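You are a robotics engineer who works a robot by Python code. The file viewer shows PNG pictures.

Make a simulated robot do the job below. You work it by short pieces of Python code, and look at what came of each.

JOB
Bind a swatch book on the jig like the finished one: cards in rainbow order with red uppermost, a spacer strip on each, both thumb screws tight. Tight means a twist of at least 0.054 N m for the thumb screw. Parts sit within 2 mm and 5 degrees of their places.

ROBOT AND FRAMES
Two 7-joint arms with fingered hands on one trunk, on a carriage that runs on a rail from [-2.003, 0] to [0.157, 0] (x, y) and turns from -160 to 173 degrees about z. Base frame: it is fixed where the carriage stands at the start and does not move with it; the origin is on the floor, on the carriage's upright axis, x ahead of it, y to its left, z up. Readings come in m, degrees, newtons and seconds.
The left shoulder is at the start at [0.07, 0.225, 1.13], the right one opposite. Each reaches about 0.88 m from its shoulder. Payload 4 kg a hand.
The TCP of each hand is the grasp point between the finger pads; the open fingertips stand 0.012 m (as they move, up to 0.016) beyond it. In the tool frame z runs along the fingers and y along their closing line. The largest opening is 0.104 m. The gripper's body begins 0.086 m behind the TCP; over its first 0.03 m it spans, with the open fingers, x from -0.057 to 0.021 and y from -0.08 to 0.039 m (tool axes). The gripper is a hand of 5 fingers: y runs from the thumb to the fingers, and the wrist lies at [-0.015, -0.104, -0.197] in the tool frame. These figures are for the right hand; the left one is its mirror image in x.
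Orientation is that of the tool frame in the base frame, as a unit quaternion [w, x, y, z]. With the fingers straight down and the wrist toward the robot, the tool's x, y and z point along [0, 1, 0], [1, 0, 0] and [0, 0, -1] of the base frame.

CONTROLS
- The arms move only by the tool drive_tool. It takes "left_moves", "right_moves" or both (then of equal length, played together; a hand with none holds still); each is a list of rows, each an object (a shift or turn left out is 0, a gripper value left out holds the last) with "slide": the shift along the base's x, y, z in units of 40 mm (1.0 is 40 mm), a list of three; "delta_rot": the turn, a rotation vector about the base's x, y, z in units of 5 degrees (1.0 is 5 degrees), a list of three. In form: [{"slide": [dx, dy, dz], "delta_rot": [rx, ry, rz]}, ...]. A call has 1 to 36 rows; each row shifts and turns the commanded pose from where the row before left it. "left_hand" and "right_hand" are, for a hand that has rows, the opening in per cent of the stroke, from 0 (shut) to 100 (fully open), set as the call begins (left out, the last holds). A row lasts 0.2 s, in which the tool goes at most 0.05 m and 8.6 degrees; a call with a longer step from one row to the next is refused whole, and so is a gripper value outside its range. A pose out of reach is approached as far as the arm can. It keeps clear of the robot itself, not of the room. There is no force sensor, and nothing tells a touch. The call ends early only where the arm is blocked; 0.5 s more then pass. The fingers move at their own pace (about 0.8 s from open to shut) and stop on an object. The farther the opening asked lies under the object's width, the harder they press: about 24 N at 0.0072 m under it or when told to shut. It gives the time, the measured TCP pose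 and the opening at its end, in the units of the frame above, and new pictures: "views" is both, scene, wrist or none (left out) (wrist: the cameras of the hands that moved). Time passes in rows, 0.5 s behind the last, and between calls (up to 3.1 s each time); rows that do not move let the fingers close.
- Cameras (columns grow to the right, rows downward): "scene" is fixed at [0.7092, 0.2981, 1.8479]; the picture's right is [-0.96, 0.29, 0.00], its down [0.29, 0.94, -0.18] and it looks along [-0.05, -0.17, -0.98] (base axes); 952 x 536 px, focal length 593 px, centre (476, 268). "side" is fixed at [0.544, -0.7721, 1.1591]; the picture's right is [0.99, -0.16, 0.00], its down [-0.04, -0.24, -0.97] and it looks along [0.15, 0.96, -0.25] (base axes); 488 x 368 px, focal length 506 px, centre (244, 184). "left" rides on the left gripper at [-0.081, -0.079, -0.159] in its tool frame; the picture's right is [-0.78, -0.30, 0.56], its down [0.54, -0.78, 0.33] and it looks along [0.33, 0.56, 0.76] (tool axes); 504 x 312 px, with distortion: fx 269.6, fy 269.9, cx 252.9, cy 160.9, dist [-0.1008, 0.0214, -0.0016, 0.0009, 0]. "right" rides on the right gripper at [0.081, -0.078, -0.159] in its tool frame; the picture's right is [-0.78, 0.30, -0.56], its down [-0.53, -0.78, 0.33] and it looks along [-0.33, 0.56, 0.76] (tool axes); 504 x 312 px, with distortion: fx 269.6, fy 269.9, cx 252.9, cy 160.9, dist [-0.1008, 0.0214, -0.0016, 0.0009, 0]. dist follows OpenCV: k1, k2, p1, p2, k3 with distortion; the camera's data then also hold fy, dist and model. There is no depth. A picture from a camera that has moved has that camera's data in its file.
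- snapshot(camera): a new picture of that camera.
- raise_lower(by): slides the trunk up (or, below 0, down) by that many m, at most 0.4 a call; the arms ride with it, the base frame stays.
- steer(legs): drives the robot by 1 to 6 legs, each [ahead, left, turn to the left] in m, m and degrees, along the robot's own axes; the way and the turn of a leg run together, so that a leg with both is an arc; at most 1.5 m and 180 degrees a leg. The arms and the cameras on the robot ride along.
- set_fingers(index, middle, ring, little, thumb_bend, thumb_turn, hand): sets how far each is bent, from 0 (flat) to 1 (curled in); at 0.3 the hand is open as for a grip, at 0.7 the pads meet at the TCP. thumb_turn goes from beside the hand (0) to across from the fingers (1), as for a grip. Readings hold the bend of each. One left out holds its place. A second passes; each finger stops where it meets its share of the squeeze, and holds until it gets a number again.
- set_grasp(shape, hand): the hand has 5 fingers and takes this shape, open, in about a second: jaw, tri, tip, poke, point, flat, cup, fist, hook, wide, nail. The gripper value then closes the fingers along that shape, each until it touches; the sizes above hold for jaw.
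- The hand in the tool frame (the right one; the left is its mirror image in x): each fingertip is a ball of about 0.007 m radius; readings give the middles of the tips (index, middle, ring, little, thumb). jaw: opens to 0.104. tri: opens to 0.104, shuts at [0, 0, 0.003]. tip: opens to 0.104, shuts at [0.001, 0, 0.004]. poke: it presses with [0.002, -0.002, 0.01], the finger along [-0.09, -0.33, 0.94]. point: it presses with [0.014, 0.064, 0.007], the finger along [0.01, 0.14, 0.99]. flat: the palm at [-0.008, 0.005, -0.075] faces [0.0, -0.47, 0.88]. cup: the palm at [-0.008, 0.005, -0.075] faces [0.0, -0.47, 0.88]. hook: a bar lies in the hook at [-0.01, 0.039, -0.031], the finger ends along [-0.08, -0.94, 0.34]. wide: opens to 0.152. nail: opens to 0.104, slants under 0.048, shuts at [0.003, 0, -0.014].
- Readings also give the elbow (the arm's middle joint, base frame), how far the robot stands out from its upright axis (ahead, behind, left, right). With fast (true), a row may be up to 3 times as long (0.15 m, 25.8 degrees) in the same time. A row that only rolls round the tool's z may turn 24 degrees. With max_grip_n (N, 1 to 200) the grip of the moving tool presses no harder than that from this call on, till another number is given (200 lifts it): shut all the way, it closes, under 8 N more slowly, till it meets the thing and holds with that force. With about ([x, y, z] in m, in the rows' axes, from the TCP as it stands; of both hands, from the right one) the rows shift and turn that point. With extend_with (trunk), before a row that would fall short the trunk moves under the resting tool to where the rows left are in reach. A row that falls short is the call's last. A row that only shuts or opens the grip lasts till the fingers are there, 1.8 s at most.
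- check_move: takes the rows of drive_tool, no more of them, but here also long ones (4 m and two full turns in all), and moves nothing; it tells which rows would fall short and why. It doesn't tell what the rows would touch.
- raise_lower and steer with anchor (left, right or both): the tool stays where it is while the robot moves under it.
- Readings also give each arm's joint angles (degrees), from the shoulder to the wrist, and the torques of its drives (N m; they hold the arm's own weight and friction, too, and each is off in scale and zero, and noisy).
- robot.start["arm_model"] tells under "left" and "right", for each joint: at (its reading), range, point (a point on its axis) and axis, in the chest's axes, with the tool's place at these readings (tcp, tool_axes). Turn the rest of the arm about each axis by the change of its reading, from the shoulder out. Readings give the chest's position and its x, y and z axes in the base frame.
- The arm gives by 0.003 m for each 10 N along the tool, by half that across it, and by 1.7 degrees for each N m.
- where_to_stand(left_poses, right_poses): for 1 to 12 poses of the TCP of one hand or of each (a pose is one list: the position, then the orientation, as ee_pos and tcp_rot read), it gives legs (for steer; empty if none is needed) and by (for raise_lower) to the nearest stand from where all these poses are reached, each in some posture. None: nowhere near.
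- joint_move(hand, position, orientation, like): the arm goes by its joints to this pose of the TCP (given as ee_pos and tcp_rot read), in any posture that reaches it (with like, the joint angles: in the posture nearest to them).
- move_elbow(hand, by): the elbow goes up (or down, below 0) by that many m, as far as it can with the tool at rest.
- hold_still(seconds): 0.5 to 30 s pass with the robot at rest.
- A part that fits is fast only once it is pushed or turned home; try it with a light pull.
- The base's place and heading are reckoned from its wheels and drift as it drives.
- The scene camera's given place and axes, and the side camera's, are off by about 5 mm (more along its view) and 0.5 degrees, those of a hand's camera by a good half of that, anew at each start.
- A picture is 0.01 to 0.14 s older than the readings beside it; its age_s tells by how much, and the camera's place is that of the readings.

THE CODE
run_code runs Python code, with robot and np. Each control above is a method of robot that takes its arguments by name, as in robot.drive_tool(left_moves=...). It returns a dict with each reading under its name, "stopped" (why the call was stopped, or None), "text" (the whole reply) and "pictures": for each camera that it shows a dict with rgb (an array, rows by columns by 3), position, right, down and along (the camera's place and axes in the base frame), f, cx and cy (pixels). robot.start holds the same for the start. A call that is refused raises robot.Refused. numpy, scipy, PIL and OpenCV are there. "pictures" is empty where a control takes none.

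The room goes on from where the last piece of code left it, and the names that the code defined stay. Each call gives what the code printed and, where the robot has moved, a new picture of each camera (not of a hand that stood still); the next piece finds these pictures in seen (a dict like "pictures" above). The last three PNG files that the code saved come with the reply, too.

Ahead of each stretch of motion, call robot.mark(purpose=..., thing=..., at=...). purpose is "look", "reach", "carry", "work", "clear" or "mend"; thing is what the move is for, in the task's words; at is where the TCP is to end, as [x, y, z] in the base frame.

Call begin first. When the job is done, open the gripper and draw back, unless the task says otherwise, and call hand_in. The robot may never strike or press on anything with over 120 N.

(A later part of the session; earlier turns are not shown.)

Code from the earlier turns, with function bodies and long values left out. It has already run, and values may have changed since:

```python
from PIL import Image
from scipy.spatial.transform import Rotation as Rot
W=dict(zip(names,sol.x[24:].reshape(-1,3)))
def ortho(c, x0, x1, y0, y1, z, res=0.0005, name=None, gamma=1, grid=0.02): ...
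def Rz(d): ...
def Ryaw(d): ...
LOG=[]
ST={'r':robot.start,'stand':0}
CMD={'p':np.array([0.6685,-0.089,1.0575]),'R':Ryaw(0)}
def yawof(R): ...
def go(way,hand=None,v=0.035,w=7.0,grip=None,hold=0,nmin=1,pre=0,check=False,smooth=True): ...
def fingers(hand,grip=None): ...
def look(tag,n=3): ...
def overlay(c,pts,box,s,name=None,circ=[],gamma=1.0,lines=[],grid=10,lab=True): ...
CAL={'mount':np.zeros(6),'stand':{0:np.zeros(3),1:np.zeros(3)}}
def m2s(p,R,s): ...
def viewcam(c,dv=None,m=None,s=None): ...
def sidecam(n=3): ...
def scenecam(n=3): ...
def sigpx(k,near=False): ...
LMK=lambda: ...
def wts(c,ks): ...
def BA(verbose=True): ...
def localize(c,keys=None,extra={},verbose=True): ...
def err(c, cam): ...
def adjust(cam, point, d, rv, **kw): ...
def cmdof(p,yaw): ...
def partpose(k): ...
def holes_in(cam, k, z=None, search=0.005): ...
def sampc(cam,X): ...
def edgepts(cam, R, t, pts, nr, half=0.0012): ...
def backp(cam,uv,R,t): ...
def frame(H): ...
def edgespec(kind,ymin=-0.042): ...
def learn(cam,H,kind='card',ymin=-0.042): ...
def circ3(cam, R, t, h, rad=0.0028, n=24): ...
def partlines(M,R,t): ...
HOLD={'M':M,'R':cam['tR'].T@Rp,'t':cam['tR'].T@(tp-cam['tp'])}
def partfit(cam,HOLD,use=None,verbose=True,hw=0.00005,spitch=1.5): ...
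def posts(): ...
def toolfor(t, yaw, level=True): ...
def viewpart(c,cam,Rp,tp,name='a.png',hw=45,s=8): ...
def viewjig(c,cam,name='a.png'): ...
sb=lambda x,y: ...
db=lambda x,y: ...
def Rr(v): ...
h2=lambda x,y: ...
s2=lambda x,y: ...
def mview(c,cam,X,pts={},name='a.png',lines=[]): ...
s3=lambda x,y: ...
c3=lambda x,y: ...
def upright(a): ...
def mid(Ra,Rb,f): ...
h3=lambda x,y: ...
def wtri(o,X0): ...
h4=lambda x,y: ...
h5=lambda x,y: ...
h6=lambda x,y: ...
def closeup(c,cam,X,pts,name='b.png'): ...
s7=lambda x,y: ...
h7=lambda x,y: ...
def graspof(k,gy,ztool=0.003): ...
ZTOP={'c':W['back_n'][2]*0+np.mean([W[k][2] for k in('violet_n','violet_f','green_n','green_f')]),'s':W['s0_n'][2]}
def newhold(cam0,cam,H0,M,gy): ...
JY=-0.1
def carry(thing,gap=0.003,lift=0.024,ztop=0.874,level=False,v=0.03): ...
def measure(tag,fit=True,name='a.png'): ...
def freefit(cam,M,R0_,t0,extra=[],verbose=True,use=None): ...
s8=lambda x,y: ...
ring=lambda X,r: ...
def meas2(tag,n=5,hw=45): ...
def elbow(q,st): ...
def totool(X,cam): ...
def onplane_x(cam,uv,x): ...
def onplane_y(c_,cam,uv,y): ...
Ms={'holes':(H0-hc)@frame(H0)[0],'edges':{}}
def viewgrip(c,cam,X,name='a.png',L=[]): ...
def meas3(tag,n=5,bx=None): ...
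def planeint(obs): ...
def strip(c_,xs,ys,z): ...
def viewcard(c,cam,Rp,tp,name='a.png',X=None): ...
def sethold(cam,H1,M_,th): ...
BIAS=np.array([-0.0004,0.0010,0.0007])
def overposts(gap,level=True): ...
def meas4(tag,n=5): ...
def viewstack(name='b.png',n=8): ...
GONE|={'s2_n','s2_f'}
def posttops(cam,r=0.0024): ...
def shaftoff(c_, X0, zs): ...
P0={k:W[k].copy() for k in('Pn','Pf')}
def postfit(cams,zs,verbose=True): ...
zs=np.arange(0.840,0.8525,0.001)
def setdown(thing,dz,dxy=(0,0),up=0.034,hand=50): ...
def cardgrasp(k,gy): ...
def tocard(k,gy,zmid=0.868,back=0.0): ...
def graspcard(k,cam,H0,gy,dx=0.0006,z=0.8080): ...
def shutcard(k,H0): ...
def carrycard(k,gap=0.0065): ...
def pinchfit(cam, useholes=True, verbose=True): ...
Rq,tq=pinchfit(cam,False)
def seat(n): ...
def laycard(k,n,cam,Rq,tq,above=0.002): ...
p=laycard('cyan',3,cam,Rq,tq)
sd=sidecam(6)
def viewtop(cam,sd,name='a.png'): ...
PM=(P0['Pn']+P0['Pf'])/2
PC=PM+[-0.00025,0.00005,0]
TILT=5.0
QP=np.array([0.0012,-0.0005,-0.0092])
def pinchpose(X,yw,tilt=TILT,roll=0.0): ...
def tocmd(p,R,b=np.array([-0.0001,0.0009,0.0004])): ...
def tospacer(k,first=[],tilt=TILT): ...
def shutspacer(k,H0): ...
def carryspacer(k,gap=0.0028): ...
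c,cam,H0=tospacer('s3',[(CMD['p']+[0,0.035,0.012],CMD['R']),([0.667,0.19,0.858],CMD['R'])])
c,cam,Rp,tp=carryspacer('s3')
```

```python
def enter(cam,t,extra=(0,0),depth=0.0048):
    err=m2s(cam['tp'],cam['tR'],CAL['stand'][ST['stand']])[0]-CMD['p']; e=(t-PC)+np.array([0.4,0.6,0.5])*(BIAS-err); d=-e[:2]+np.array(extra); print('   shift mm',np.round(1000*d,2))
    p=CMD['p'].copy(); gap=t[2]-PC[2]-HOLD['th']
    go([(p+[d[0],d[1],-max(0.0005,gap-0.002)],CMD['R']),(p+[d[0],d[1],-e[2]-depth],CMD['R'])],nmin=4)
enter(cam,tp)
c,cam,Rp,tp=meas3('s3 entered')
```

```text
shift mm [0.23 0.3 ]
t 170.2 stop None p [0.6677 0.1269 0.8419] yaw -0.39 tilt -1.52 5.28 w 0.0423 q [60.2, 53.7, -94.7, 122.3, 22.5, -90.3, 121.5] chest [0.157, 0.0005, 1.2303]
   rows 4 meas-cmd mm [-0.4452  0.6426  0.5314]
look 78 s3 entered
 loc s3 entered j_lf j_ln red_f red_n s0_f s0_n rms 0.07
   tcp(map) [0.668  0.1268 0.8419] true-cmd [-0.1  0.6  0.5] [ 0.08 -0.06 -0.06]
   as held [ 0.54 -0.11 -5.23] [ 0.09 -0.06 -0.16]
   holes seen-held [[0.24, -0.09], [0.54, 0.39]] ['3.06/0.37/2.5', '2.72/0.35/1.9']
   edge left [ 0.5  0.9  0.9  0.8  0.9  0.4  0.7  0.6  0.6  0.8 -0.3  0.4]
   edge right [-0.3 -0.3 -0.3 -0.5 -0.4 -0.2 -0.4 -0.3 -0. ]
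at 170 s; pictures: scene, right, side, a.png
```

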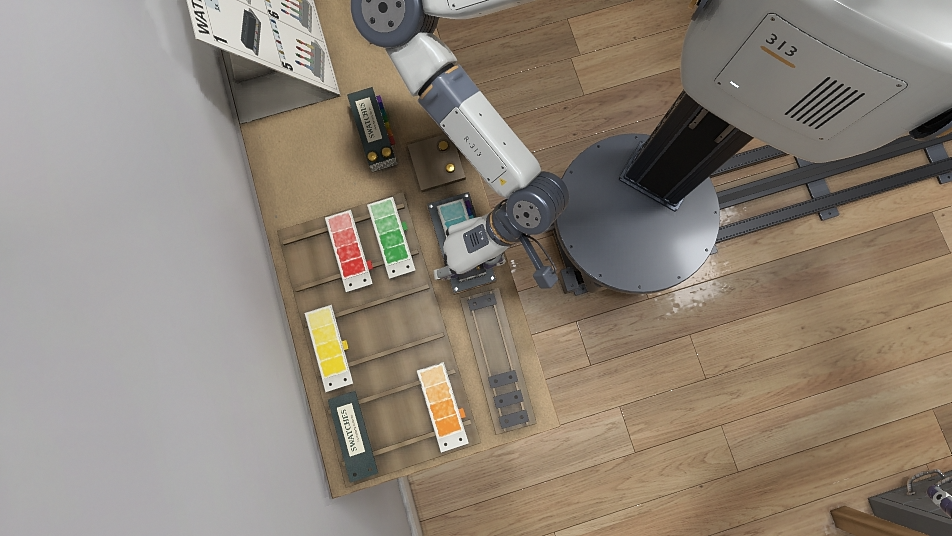

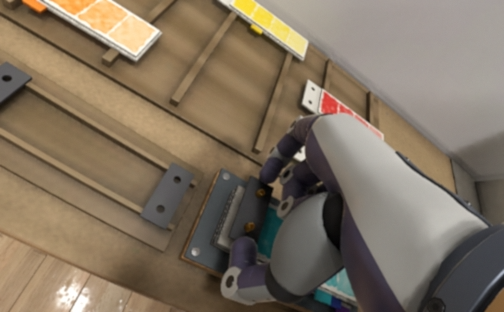

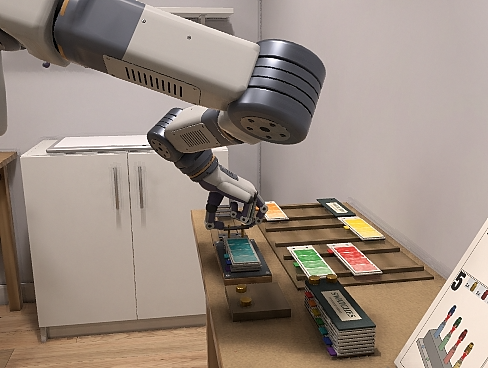

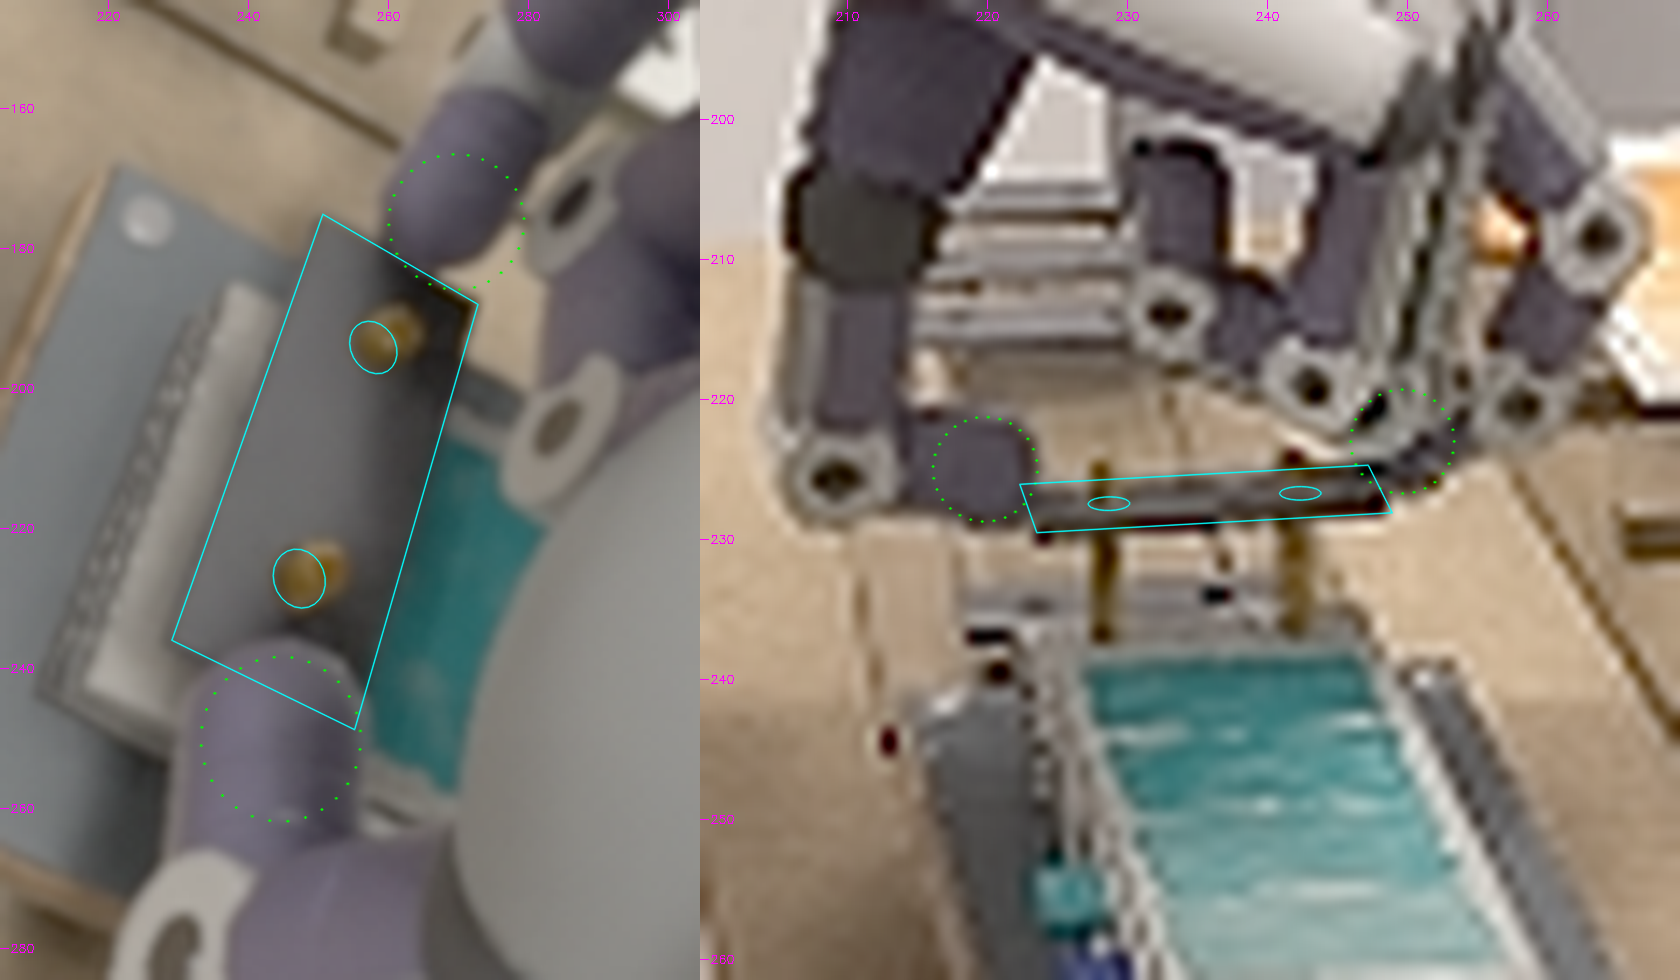

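```python
c,cam,res=setdown('spacer strip',0.015,(-0.0002,0.0),up=0.032)
c74=viewcam(LOG[74]); sc=scenecam(8)
a=ortho(sc,0.735,0.98,-0.06,0.41,0.8175,res=0.0004,gamma=0.8,grid=0.02); Image.fromarray(a).save('c.png')
```

```text
t 171.1 stop None p [0.6679 0.1268 0.8261] yaw -0.39 tilt -1.52 5.28 w 0.0423 q [58.6, 52.8, -95.2, 120.5, 20.8, -89.1, 122.2] chest [0.1571, 0.0004, 1.2303]
   rows 3 meas-cmd mm [-0.0452  0.5426 -0.2686]
t 173.0 stop None p [0.668  0.1261 0.8595] yaw -0.39 tilt -1.52 5.28 w 0.0525 q [60.9, 54.4, -92.6, 124.2, 24.2, -92.1, 120.1] chest [0.1571, 0.0005, 1.2303]
   rows 5 meas-cmd mm [ 0.0548 -0.1574  1.1314]
look 79 spacer strip placed
 loc spacer strip placed j_lf j_ln red_f red_n s0_f s0_n s4_f rms 0.05
   tcp(map) [0.6679 0.1269 0.859 ] true-cmd [-0.1  0.7  0.6] [ 0.12 -0.07 -0.07]
    Pn [-0.67  0.41]  0.15~0.03 along [-0.7  -0.71]; -0.96~0.06 along [ 0.99 -0.12];
    Pf [-0.1   0.54]  -0.42~0.04 along [-0.58 -0.81]; -0.30~0.21 along [ 0.99 -0.15];
at 173 s; pictures: scene, right, side, a.png, b.png, c.png
```

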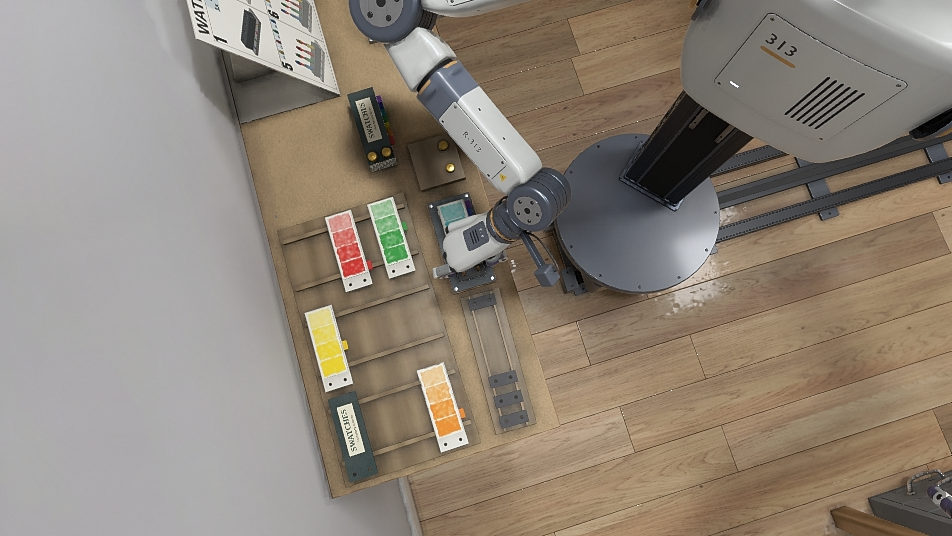

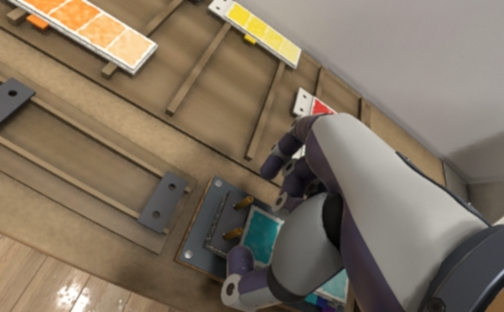

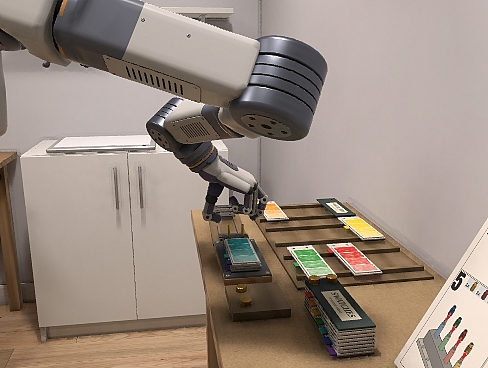

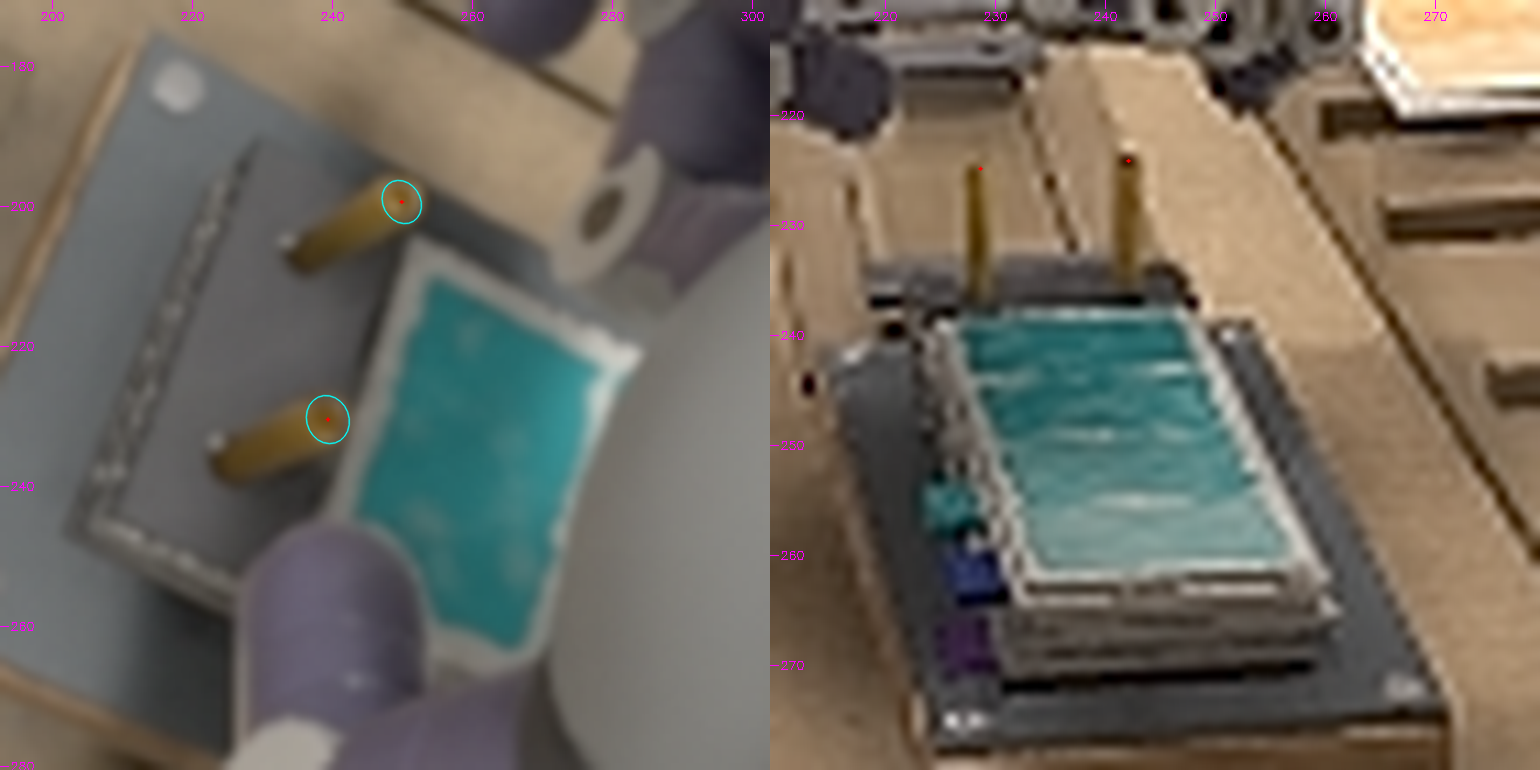

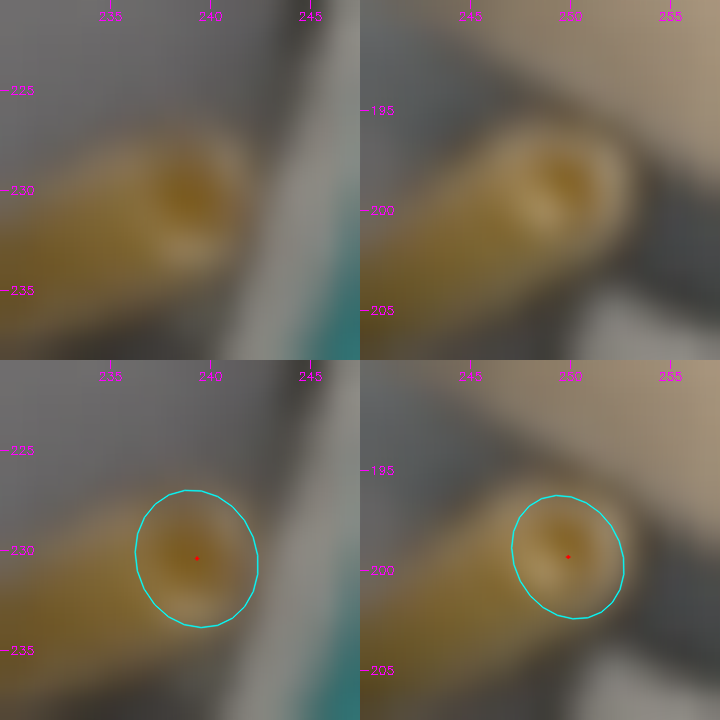

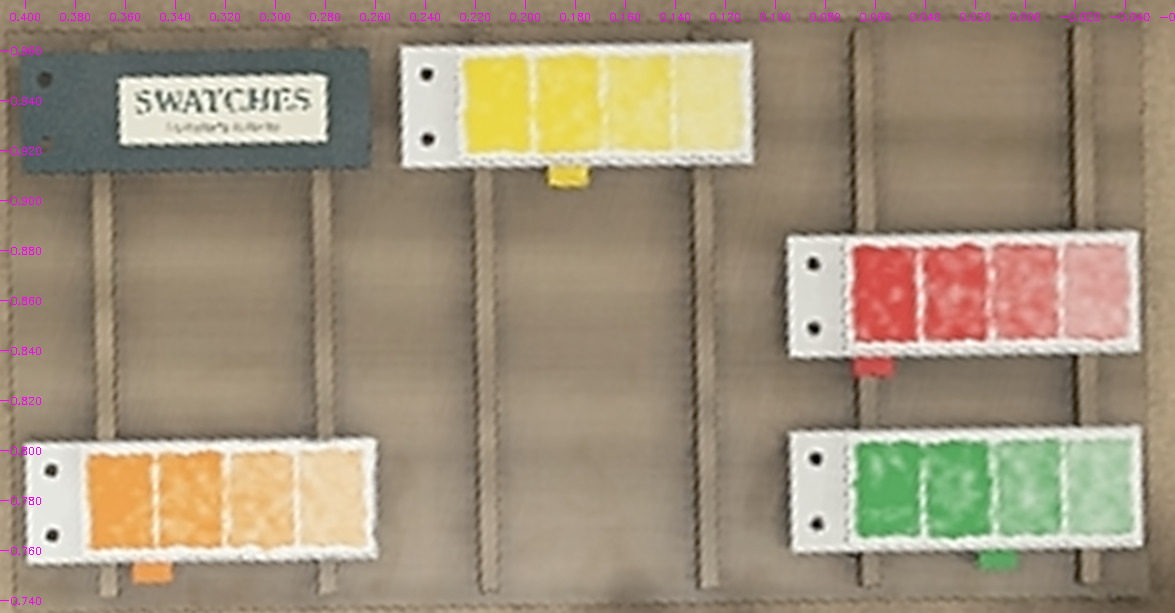

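```python
PC=PM+[-0.00025,0.0004,0]
def gocard(k,gy,dx=0.0,zmid=0.862,first=[],dz=-0.0002):
    hb,yb=partpose(k); X=hb+Rz(yb)@[dx,gy,0]; X[2]=ZTOP['c']+dz; g,Rg=pinchpose(X,yb); pc,Rc=tocmd(g,Rg,np.array([-0.0001,0.0009,0.0001]))
    robot.mark(purpose='reach',thing=k+(' card' if k!='front' else ' cover'),at=[float(x) for x in pc])
    p=CMD['p']; u=(pc-p)*[1,1,0]; u/=np.linalg.norm(u)
    go(first+[((p+pc)/2*[1,1,0]+[0,0,zmid],Rc),(pc-0.008*u+[0,0,0.034],Rc),(pc+[0,0,0.016],Rc),(pc+[0,0,0.007],Rc),(pc,Rc)],v=0.04)
    c=look('at '+k,n=4); cam=localize(c); e=1000*(cam['tp']-g); H0=holes_in(cam,k); mv=H0-[W[k+'_n'],W[k+'_f']]; print('   off mm',np.round(e,2),'moved',np.round(1000*mv[:,:2],2).tolist())
    viewcard(c,cam,*frame(H0),name='b.png')
    if abs(e[0])>1.8 or abs(e[1])>2 or not -1.5<e[2]<1.0 or np.abs(mv).max()>0.001: raise RuntimeError('check the pose')
    return c,cam,H0
def meas4(tag,n=5,useholes=True):
    c=look(tag,n=n); cam=localize(c)
    Rp,tp=cam['tR']@HOLD['R'],cam['tp']+cam['tR']@HOLD['t']; print('   as held',np.round(1000*(tp-PC),2),np.round(Rot.from_matrix(Rp).as_rotvec(degrees=True),2))
    Rq,tq=pinchfit(cam,useholes); viewcard(c,cam,Rq,tq); return c,cam,Rp,tp,Rq,tq
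c,cam,H0=gocard('green',-0.054)
c,cam=shutcard('green',H0)
c,cam,Rp,tp,Rq,tq=carrycard('green',gap=0.005)
```

```text
t 175.0 stop None p [0.7865 0.0292 0.8077] yaw 0.57 tilt 0.05 5.27 w 0.0525 q [59.3, 70.7, -95.3, 110.1, 24.2, -62.1, 109.0] chest [0.1568, 0.0001, 1.2282]
   rows 8 meas-cmd mm [ 1.4429  0.9233 -0.2528]
look 80 at green
 loc at green green_f green_n red_f red_n rms 0.04
   tcp(map) [0.7854 0.0293 0.8074] true-cmd [ 0.4  1.1 -0.6] [ 0.16  0.02 -0.22]
   hole [0.7707 0.0833 0.8175] r 2.64 e 0.02 con 20.1
   hole [0.7967 0.0837 0.8175] r 2.54 e 0.04 con 20.1
   spacing 26.00 yaw 0.92
   off mm [ 0.48  0.19 -0.7 ] moved [[0.04, 0.01], [0.07, 0.04]]
t 175.9 stop None p [0.7865 0.0293 0.8082] yaw 0.57 tilt -0.03 5.35 w 0.043 q [59.3, 70.8, -95.3, 110.2, 24.2, -62.1, 109.1] chest [0.1568, -0.0, 1.2282]
   tips [[0.002, 0.0277, -0.0146], [-0.0084, -0.0036, -0.0492], [-0.025, -0.0076, -0.0575], [-0.036, -0.0081, -0.0639], [0.0023, -0.0295, -0.0147]] [0.63, 0.94, 0.96, 0.98, 0.42, 1.0]
look 81 green gripped
 loc green gripped red_f red_n rms 0.04
   tcp(map) [0.7856 0.0293 0.8077] true-cmd [ 0.5  1.1 -0.2] [ 0.19 -0.01 -0.17]
   hole [0.7719 0.0833 0.8175] r 2.61 e 0.04 con 19.2
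   hole [0.798  0.0837 0.8175] r 2.56 e 0.02 con 19.5
   spacing 26.12 yaw 0.76
   hold [ 0.0549  0.     -0.0048]
t 178.0 stop None p [0.6693 0.0746 0.8529] yaw -0.17 tilt -0.15 5.35 w 0.043 q [60.2, 64.2, -95.2, 129.7, 22.8, -86.8, 120.1] chest [0.1569, 0.0001, 1.2268]
   rows 9 meas-cmd mm [1.2518 2.4715 0.8715]
[[0.0014, 0.0289, -0.0141], [-0.0093, -0.0034, -0.0568], [-0.0244, -0.0059, -0.0637], [-0.036, -0.0061, -0.0681], [0.0023, -0.0295, -0.0147]]
look 82 green over posts
 loc green over posts j_lf j_ln red_f red_n s0_f s0_n rms 0.07
   tcp(map) [0.668  0.0739 0.8528] true-cmd [-0.   1.9  0.8] [ 0.12 -0.1  -0.  ]
   as held [0.38 0.87 7.38] [ 0.12 -0.1  -0.1 ]
   pinch fit [1.09 0.85 5.35] rot [-1.69  0.57 -0.7 ] slip mm [ 0.08 -0.17 -0.32] ['2.55/0.04', '2.67/0.04'] {'far': '-0.05~0.09', 'near': '0.02~0.08', 'end': '-0.06~0.03'}
at 178 s; pictures: scene, right, side, b.png, a.png
```

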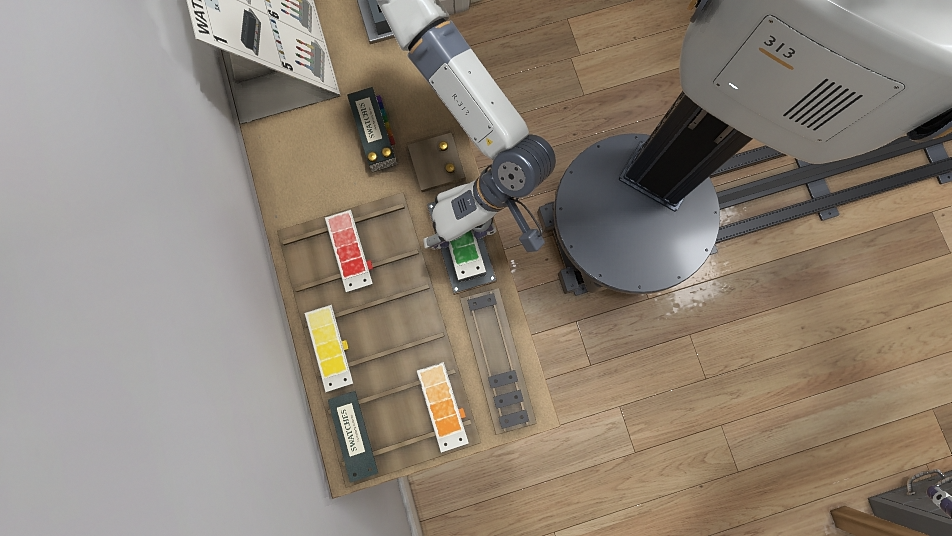

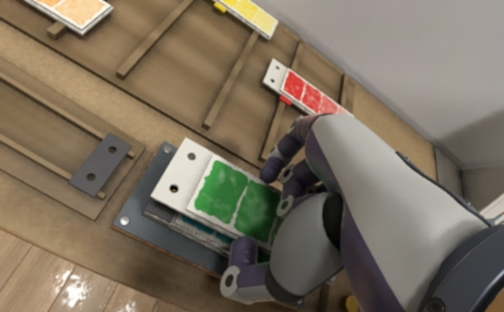

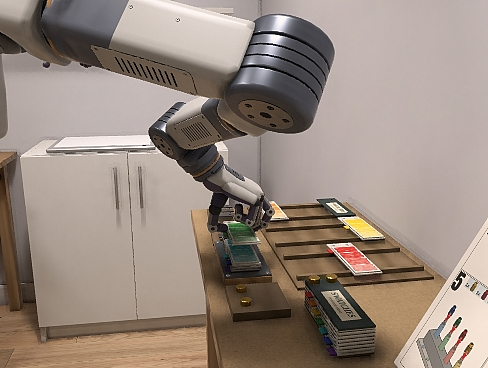

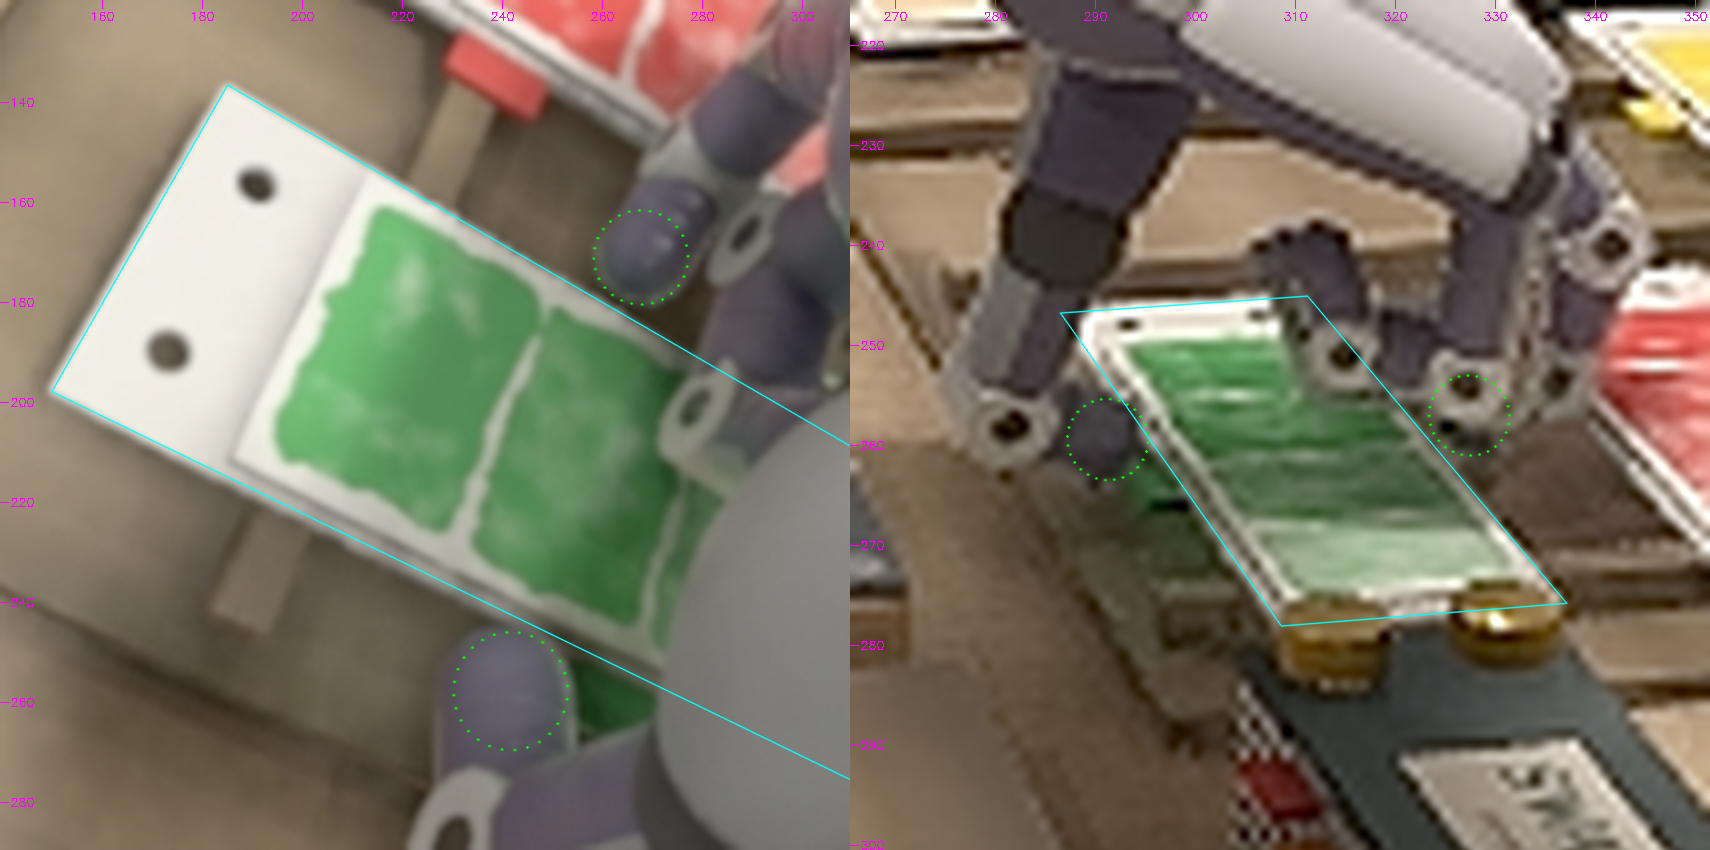

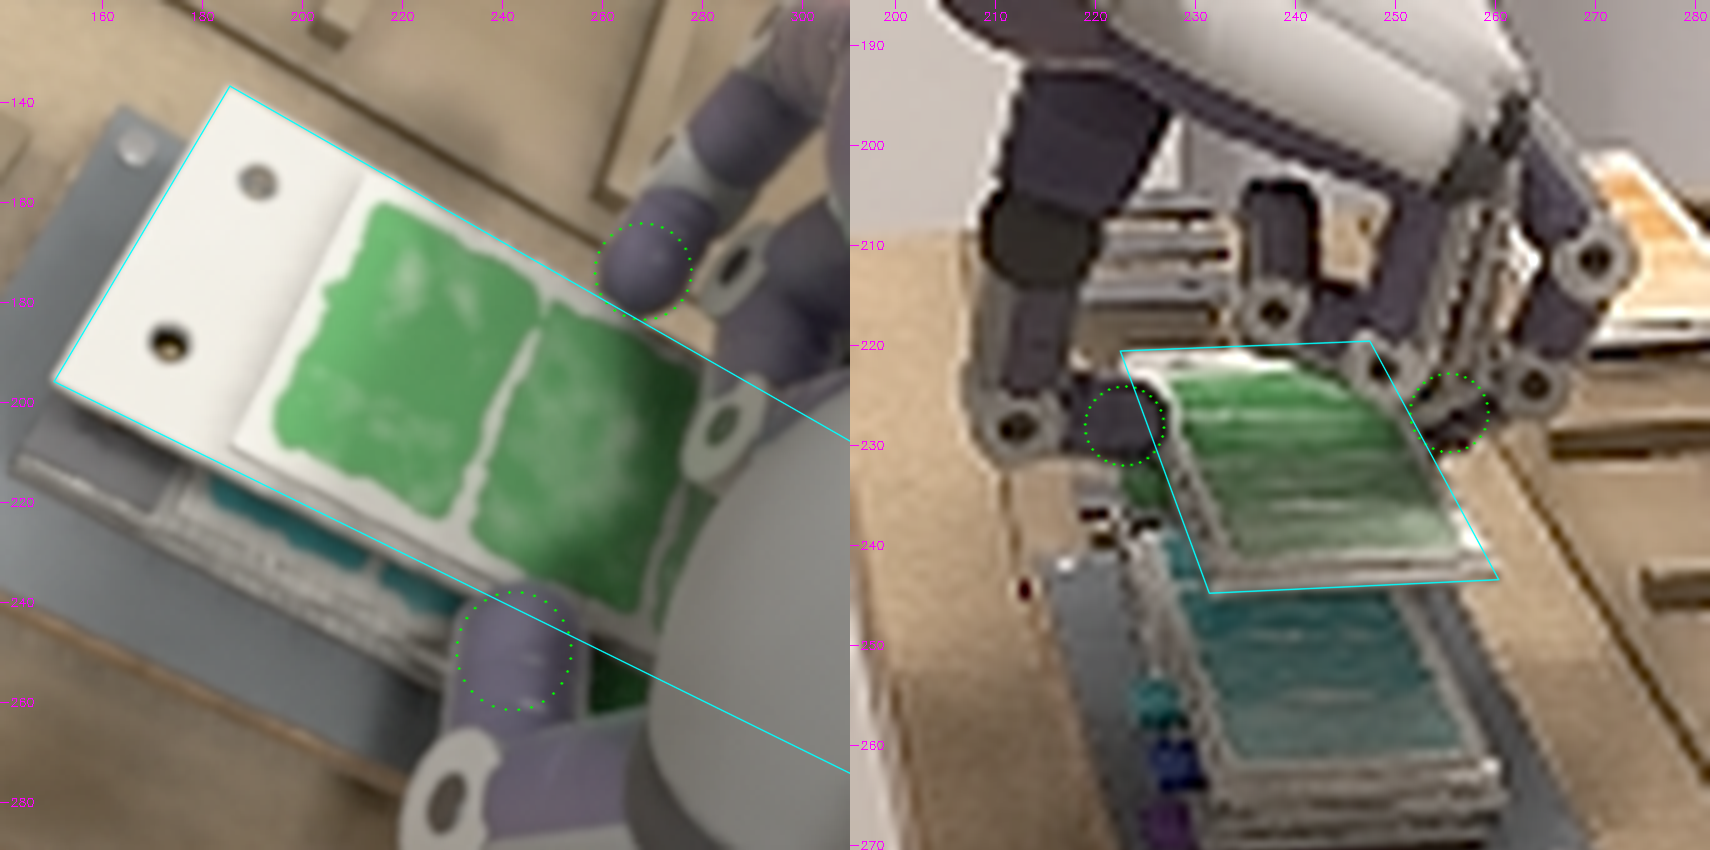

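```python
def enter(cam,t,R=None,extra=(0,0),depth=0.0048):
    err=m2s(cam['tp'],cam['tR'],CAL['stand'][ST['stand']])[0]-CMD['p']; e=(t-PC)+np.array([0.4,0.5,0.5])*(BIAS-err); d=-e[:2]+np.array(extra)
    dy=0 if R is None else JY-np.degrees(np.arctan2(R[1,0],R[0,0])); dy=dy if abs(dy)>0.3 else 0
    p,R1=adjust(cam,t,[d[0],d[1],0],[0,0,dy]); gap=t[2]-PC[2]-HOLD['th']; print('   shift mm',np.round(1000*d,2),'yaw',round(dy,2))
    if R is not None: HOLD['R']=cam['tR'].T@R; HOLD['t']=cam['tR'].T@(t-cam['tp'])
    go([(p+[0,0,-max(0.0005,gap-0.002)],R1),(p+[0,0,-e[2]-depth],R1)],nmin=4)
enter(cam,tq,Rq)
c,cam,Rp,tp,Rq,tq=meas4('green entered',useholes=False)
```

```text
shift mm [-0.93 -0.41] yaw 0.61
t 179.3 stop None p [0.6667 0.072  0.8409] yaw 0.32 tilt -0.02 5.51 w 0.043 q [58.9, 63.9, -95.8, 128.9, 21.0, -85.5, 120.5] chest [0.1568, -0.0002, 1.2268]
   rows 4 meas-cmd mm [-0.9948  0.2853 -1.0078]
look 83 green entered
 loc green entered j_lf j_ln red_f red_n s0_f s0_n rms 0.05
   tcp(map) [0.6665 0.0721 0.8419] true-cmd [-1.2  0.5 -0. ] [ 0.17 -0.03 -0.11]
   as held [-0.93 -0.99 -5.54] [-1.65  0.62 -0.2 ]
   pinch fit [-0.62 -1.01 -5.91] rot [-1.9   0.77 -0.33] slip mm [ 0.17 -0.05 -0.14] ['2.94/0.33', '2.89/0.32'] {'far': '0.07~0.09', 'near': '-0.03~0.05', 'end': '-0.02~0.03'}
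at 179 s; pictures: scene, right, side, a.png
```

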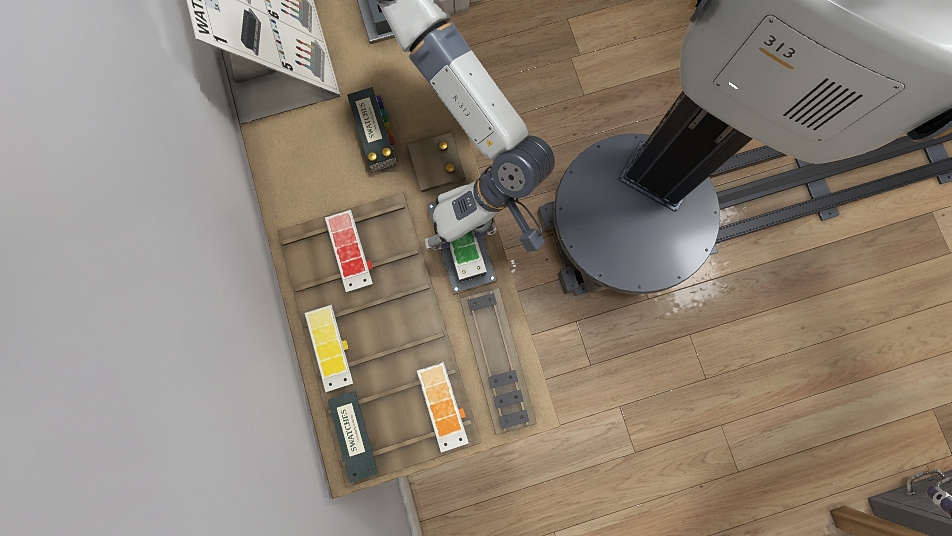

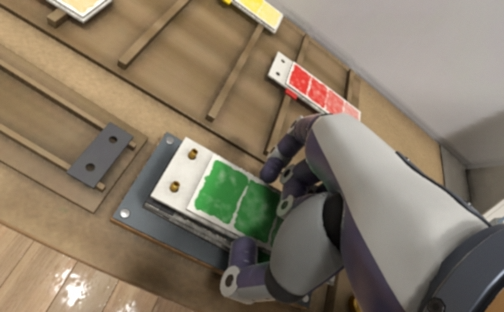

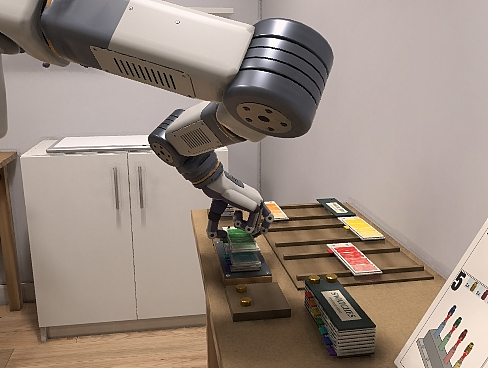

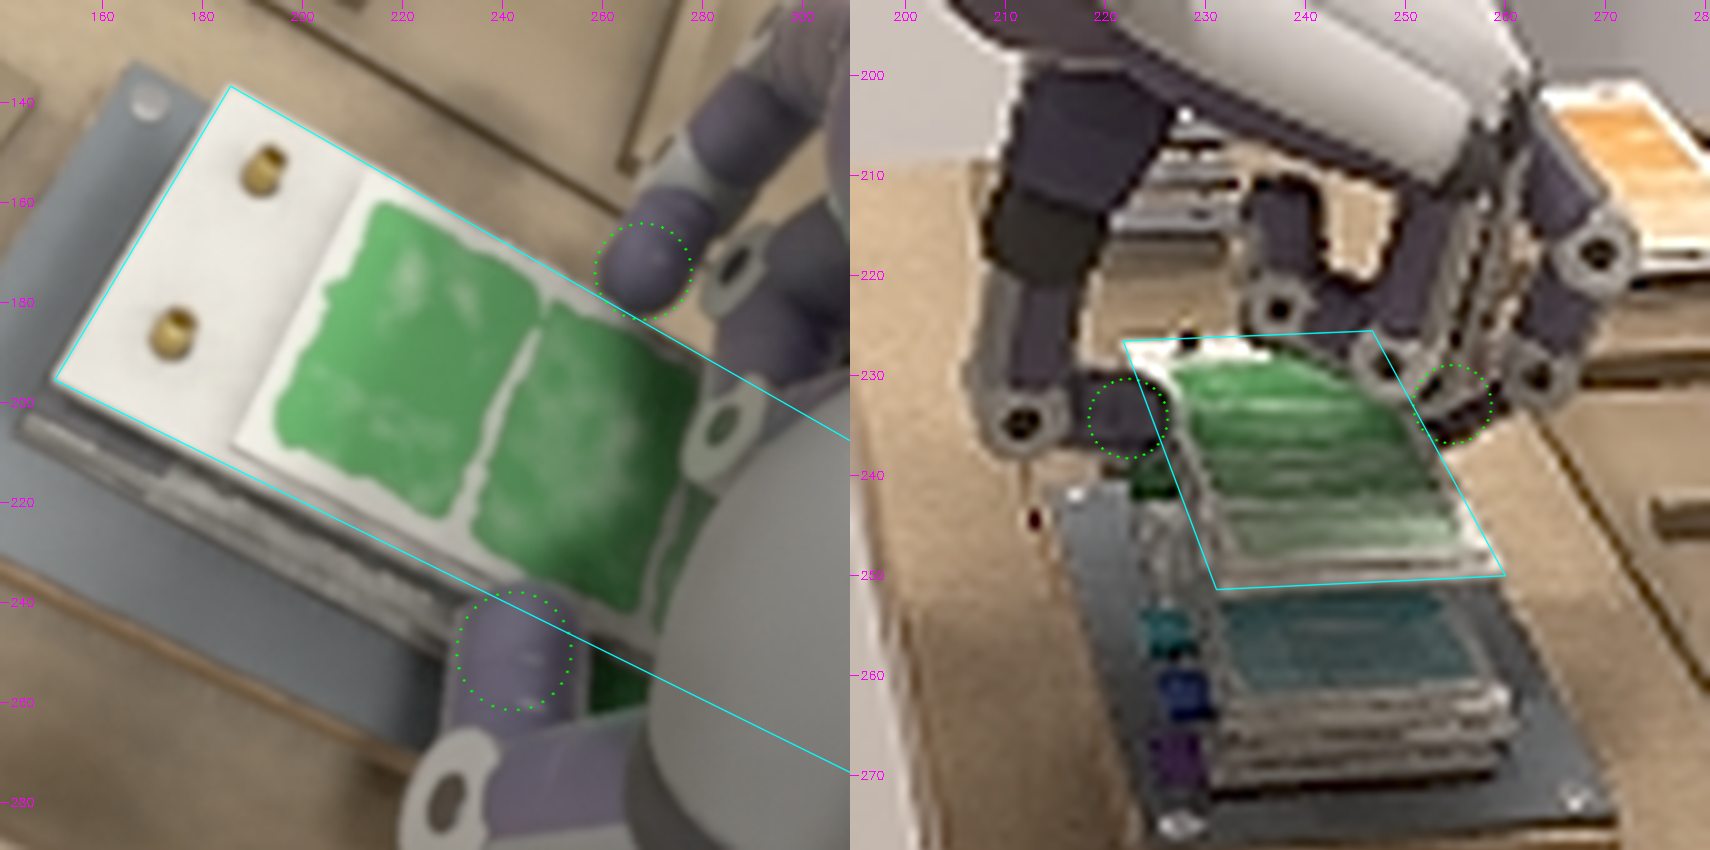

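```python
BIAS=np.array([-0.0004,0.0007,0.0007])
def enter(cam,t,R=None,extra=(0,0),depth=0.0048):
    err=m2s(cam['tp'],cam['tR'],CAL['stand'][ST['stand']])[0]-CMD['p']; e=(t-PC)+np.array([0.6,0.8,0.7])*(BIAS-err); d=-e[:2]+np.array(extra)
    dy=0 if R is None else JY-np.degrees(np.arctan2(R[1,0],R[0,0])); dy=dy if abs(dy)>0.3 else 0
    p,R1=adjust(cam,t,[d[0],d[1],0],[0,0,dy]); gap=t[2]-PC[2]-HOLD['th']; print('   shift mm',np.round(1000*d,2),'yaw',round(dy,2))
    if R is not None: HOLD['R']=cam['tR'].T@R; HOLD['t']=cam['tR'].T@(t-cam['tp'])
    go([(p+[0,0,-max(0.0005,gap-0.002)],R1),(p+[0,0,-e[2]-depth],R1)],nmin=4)
def cardoff(k,p,up=0.024):
    go((p+[0,0,up],CMD['R']),hand=52,pre=2,v=0.015)
    c=look(k+' placed',n=5); cam=localize(c); sd=sidecam(6); res=postfit([(cam,0.0002,zs),(sd,0.0004,zs)],zs); viewtop(cam,sd); Image.fromarray(posttops(cam)).save('b.png'); return c,cam,res
p=laycard('green',4,cam,Rq,tq)
c,cam,res=cardoff('green',p)
```

```text
down [  0.6   0.7 -15.9] turn [ 1.9 -0.8  0.2]
t 180.4 stop None p [0.6666 0.072  0.8247] yaw 0.68 tilt -0.77 7.05 w 0.0426 q [56.4, 63.8, -96.6, 127.2, 17.0, -82.7, 122.4] chest [0.1567, 0.0001, 1.2265]
   rows 3 meas-cmd mm [-1.9567 -0.643   0.2357]
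t 182.3 stop None p [0.6676 0.0728 0.8492] yaw 0.69 tilt -0.61 6.89 w 0.0539 q [58.1, 65.1, -94.7, 129.9, 19.8, -84.7, 120.6] chest [0.1571, 0.0001, 1.2264]
   rows 4 meas-cmd mm [-0.9567  0.157   0.7357]
look 84 green placed
 loc green placed j_lf j_ln red_f red_n s0_f s0_n rms 0.05
   tcp(map) [0.6676 0.0726 0.8484] true-cmd [-0.9  0.  -0. ] [ 0.03 -0.04 -0.05]
    Pn [-0.47 -0.15]  0.21~0.02 along [-0.08 -1.  ]; -0.56~0.19 along [ 0.99 -0.12];
    Pf [-0.01  0.06]  -0.06~0.05 along [-0.06 -1.  ]; -0.02~0.10 along [ 0.99 -0.15];
at 182 s; pictures: scene, right, side, a.png, b.png
```

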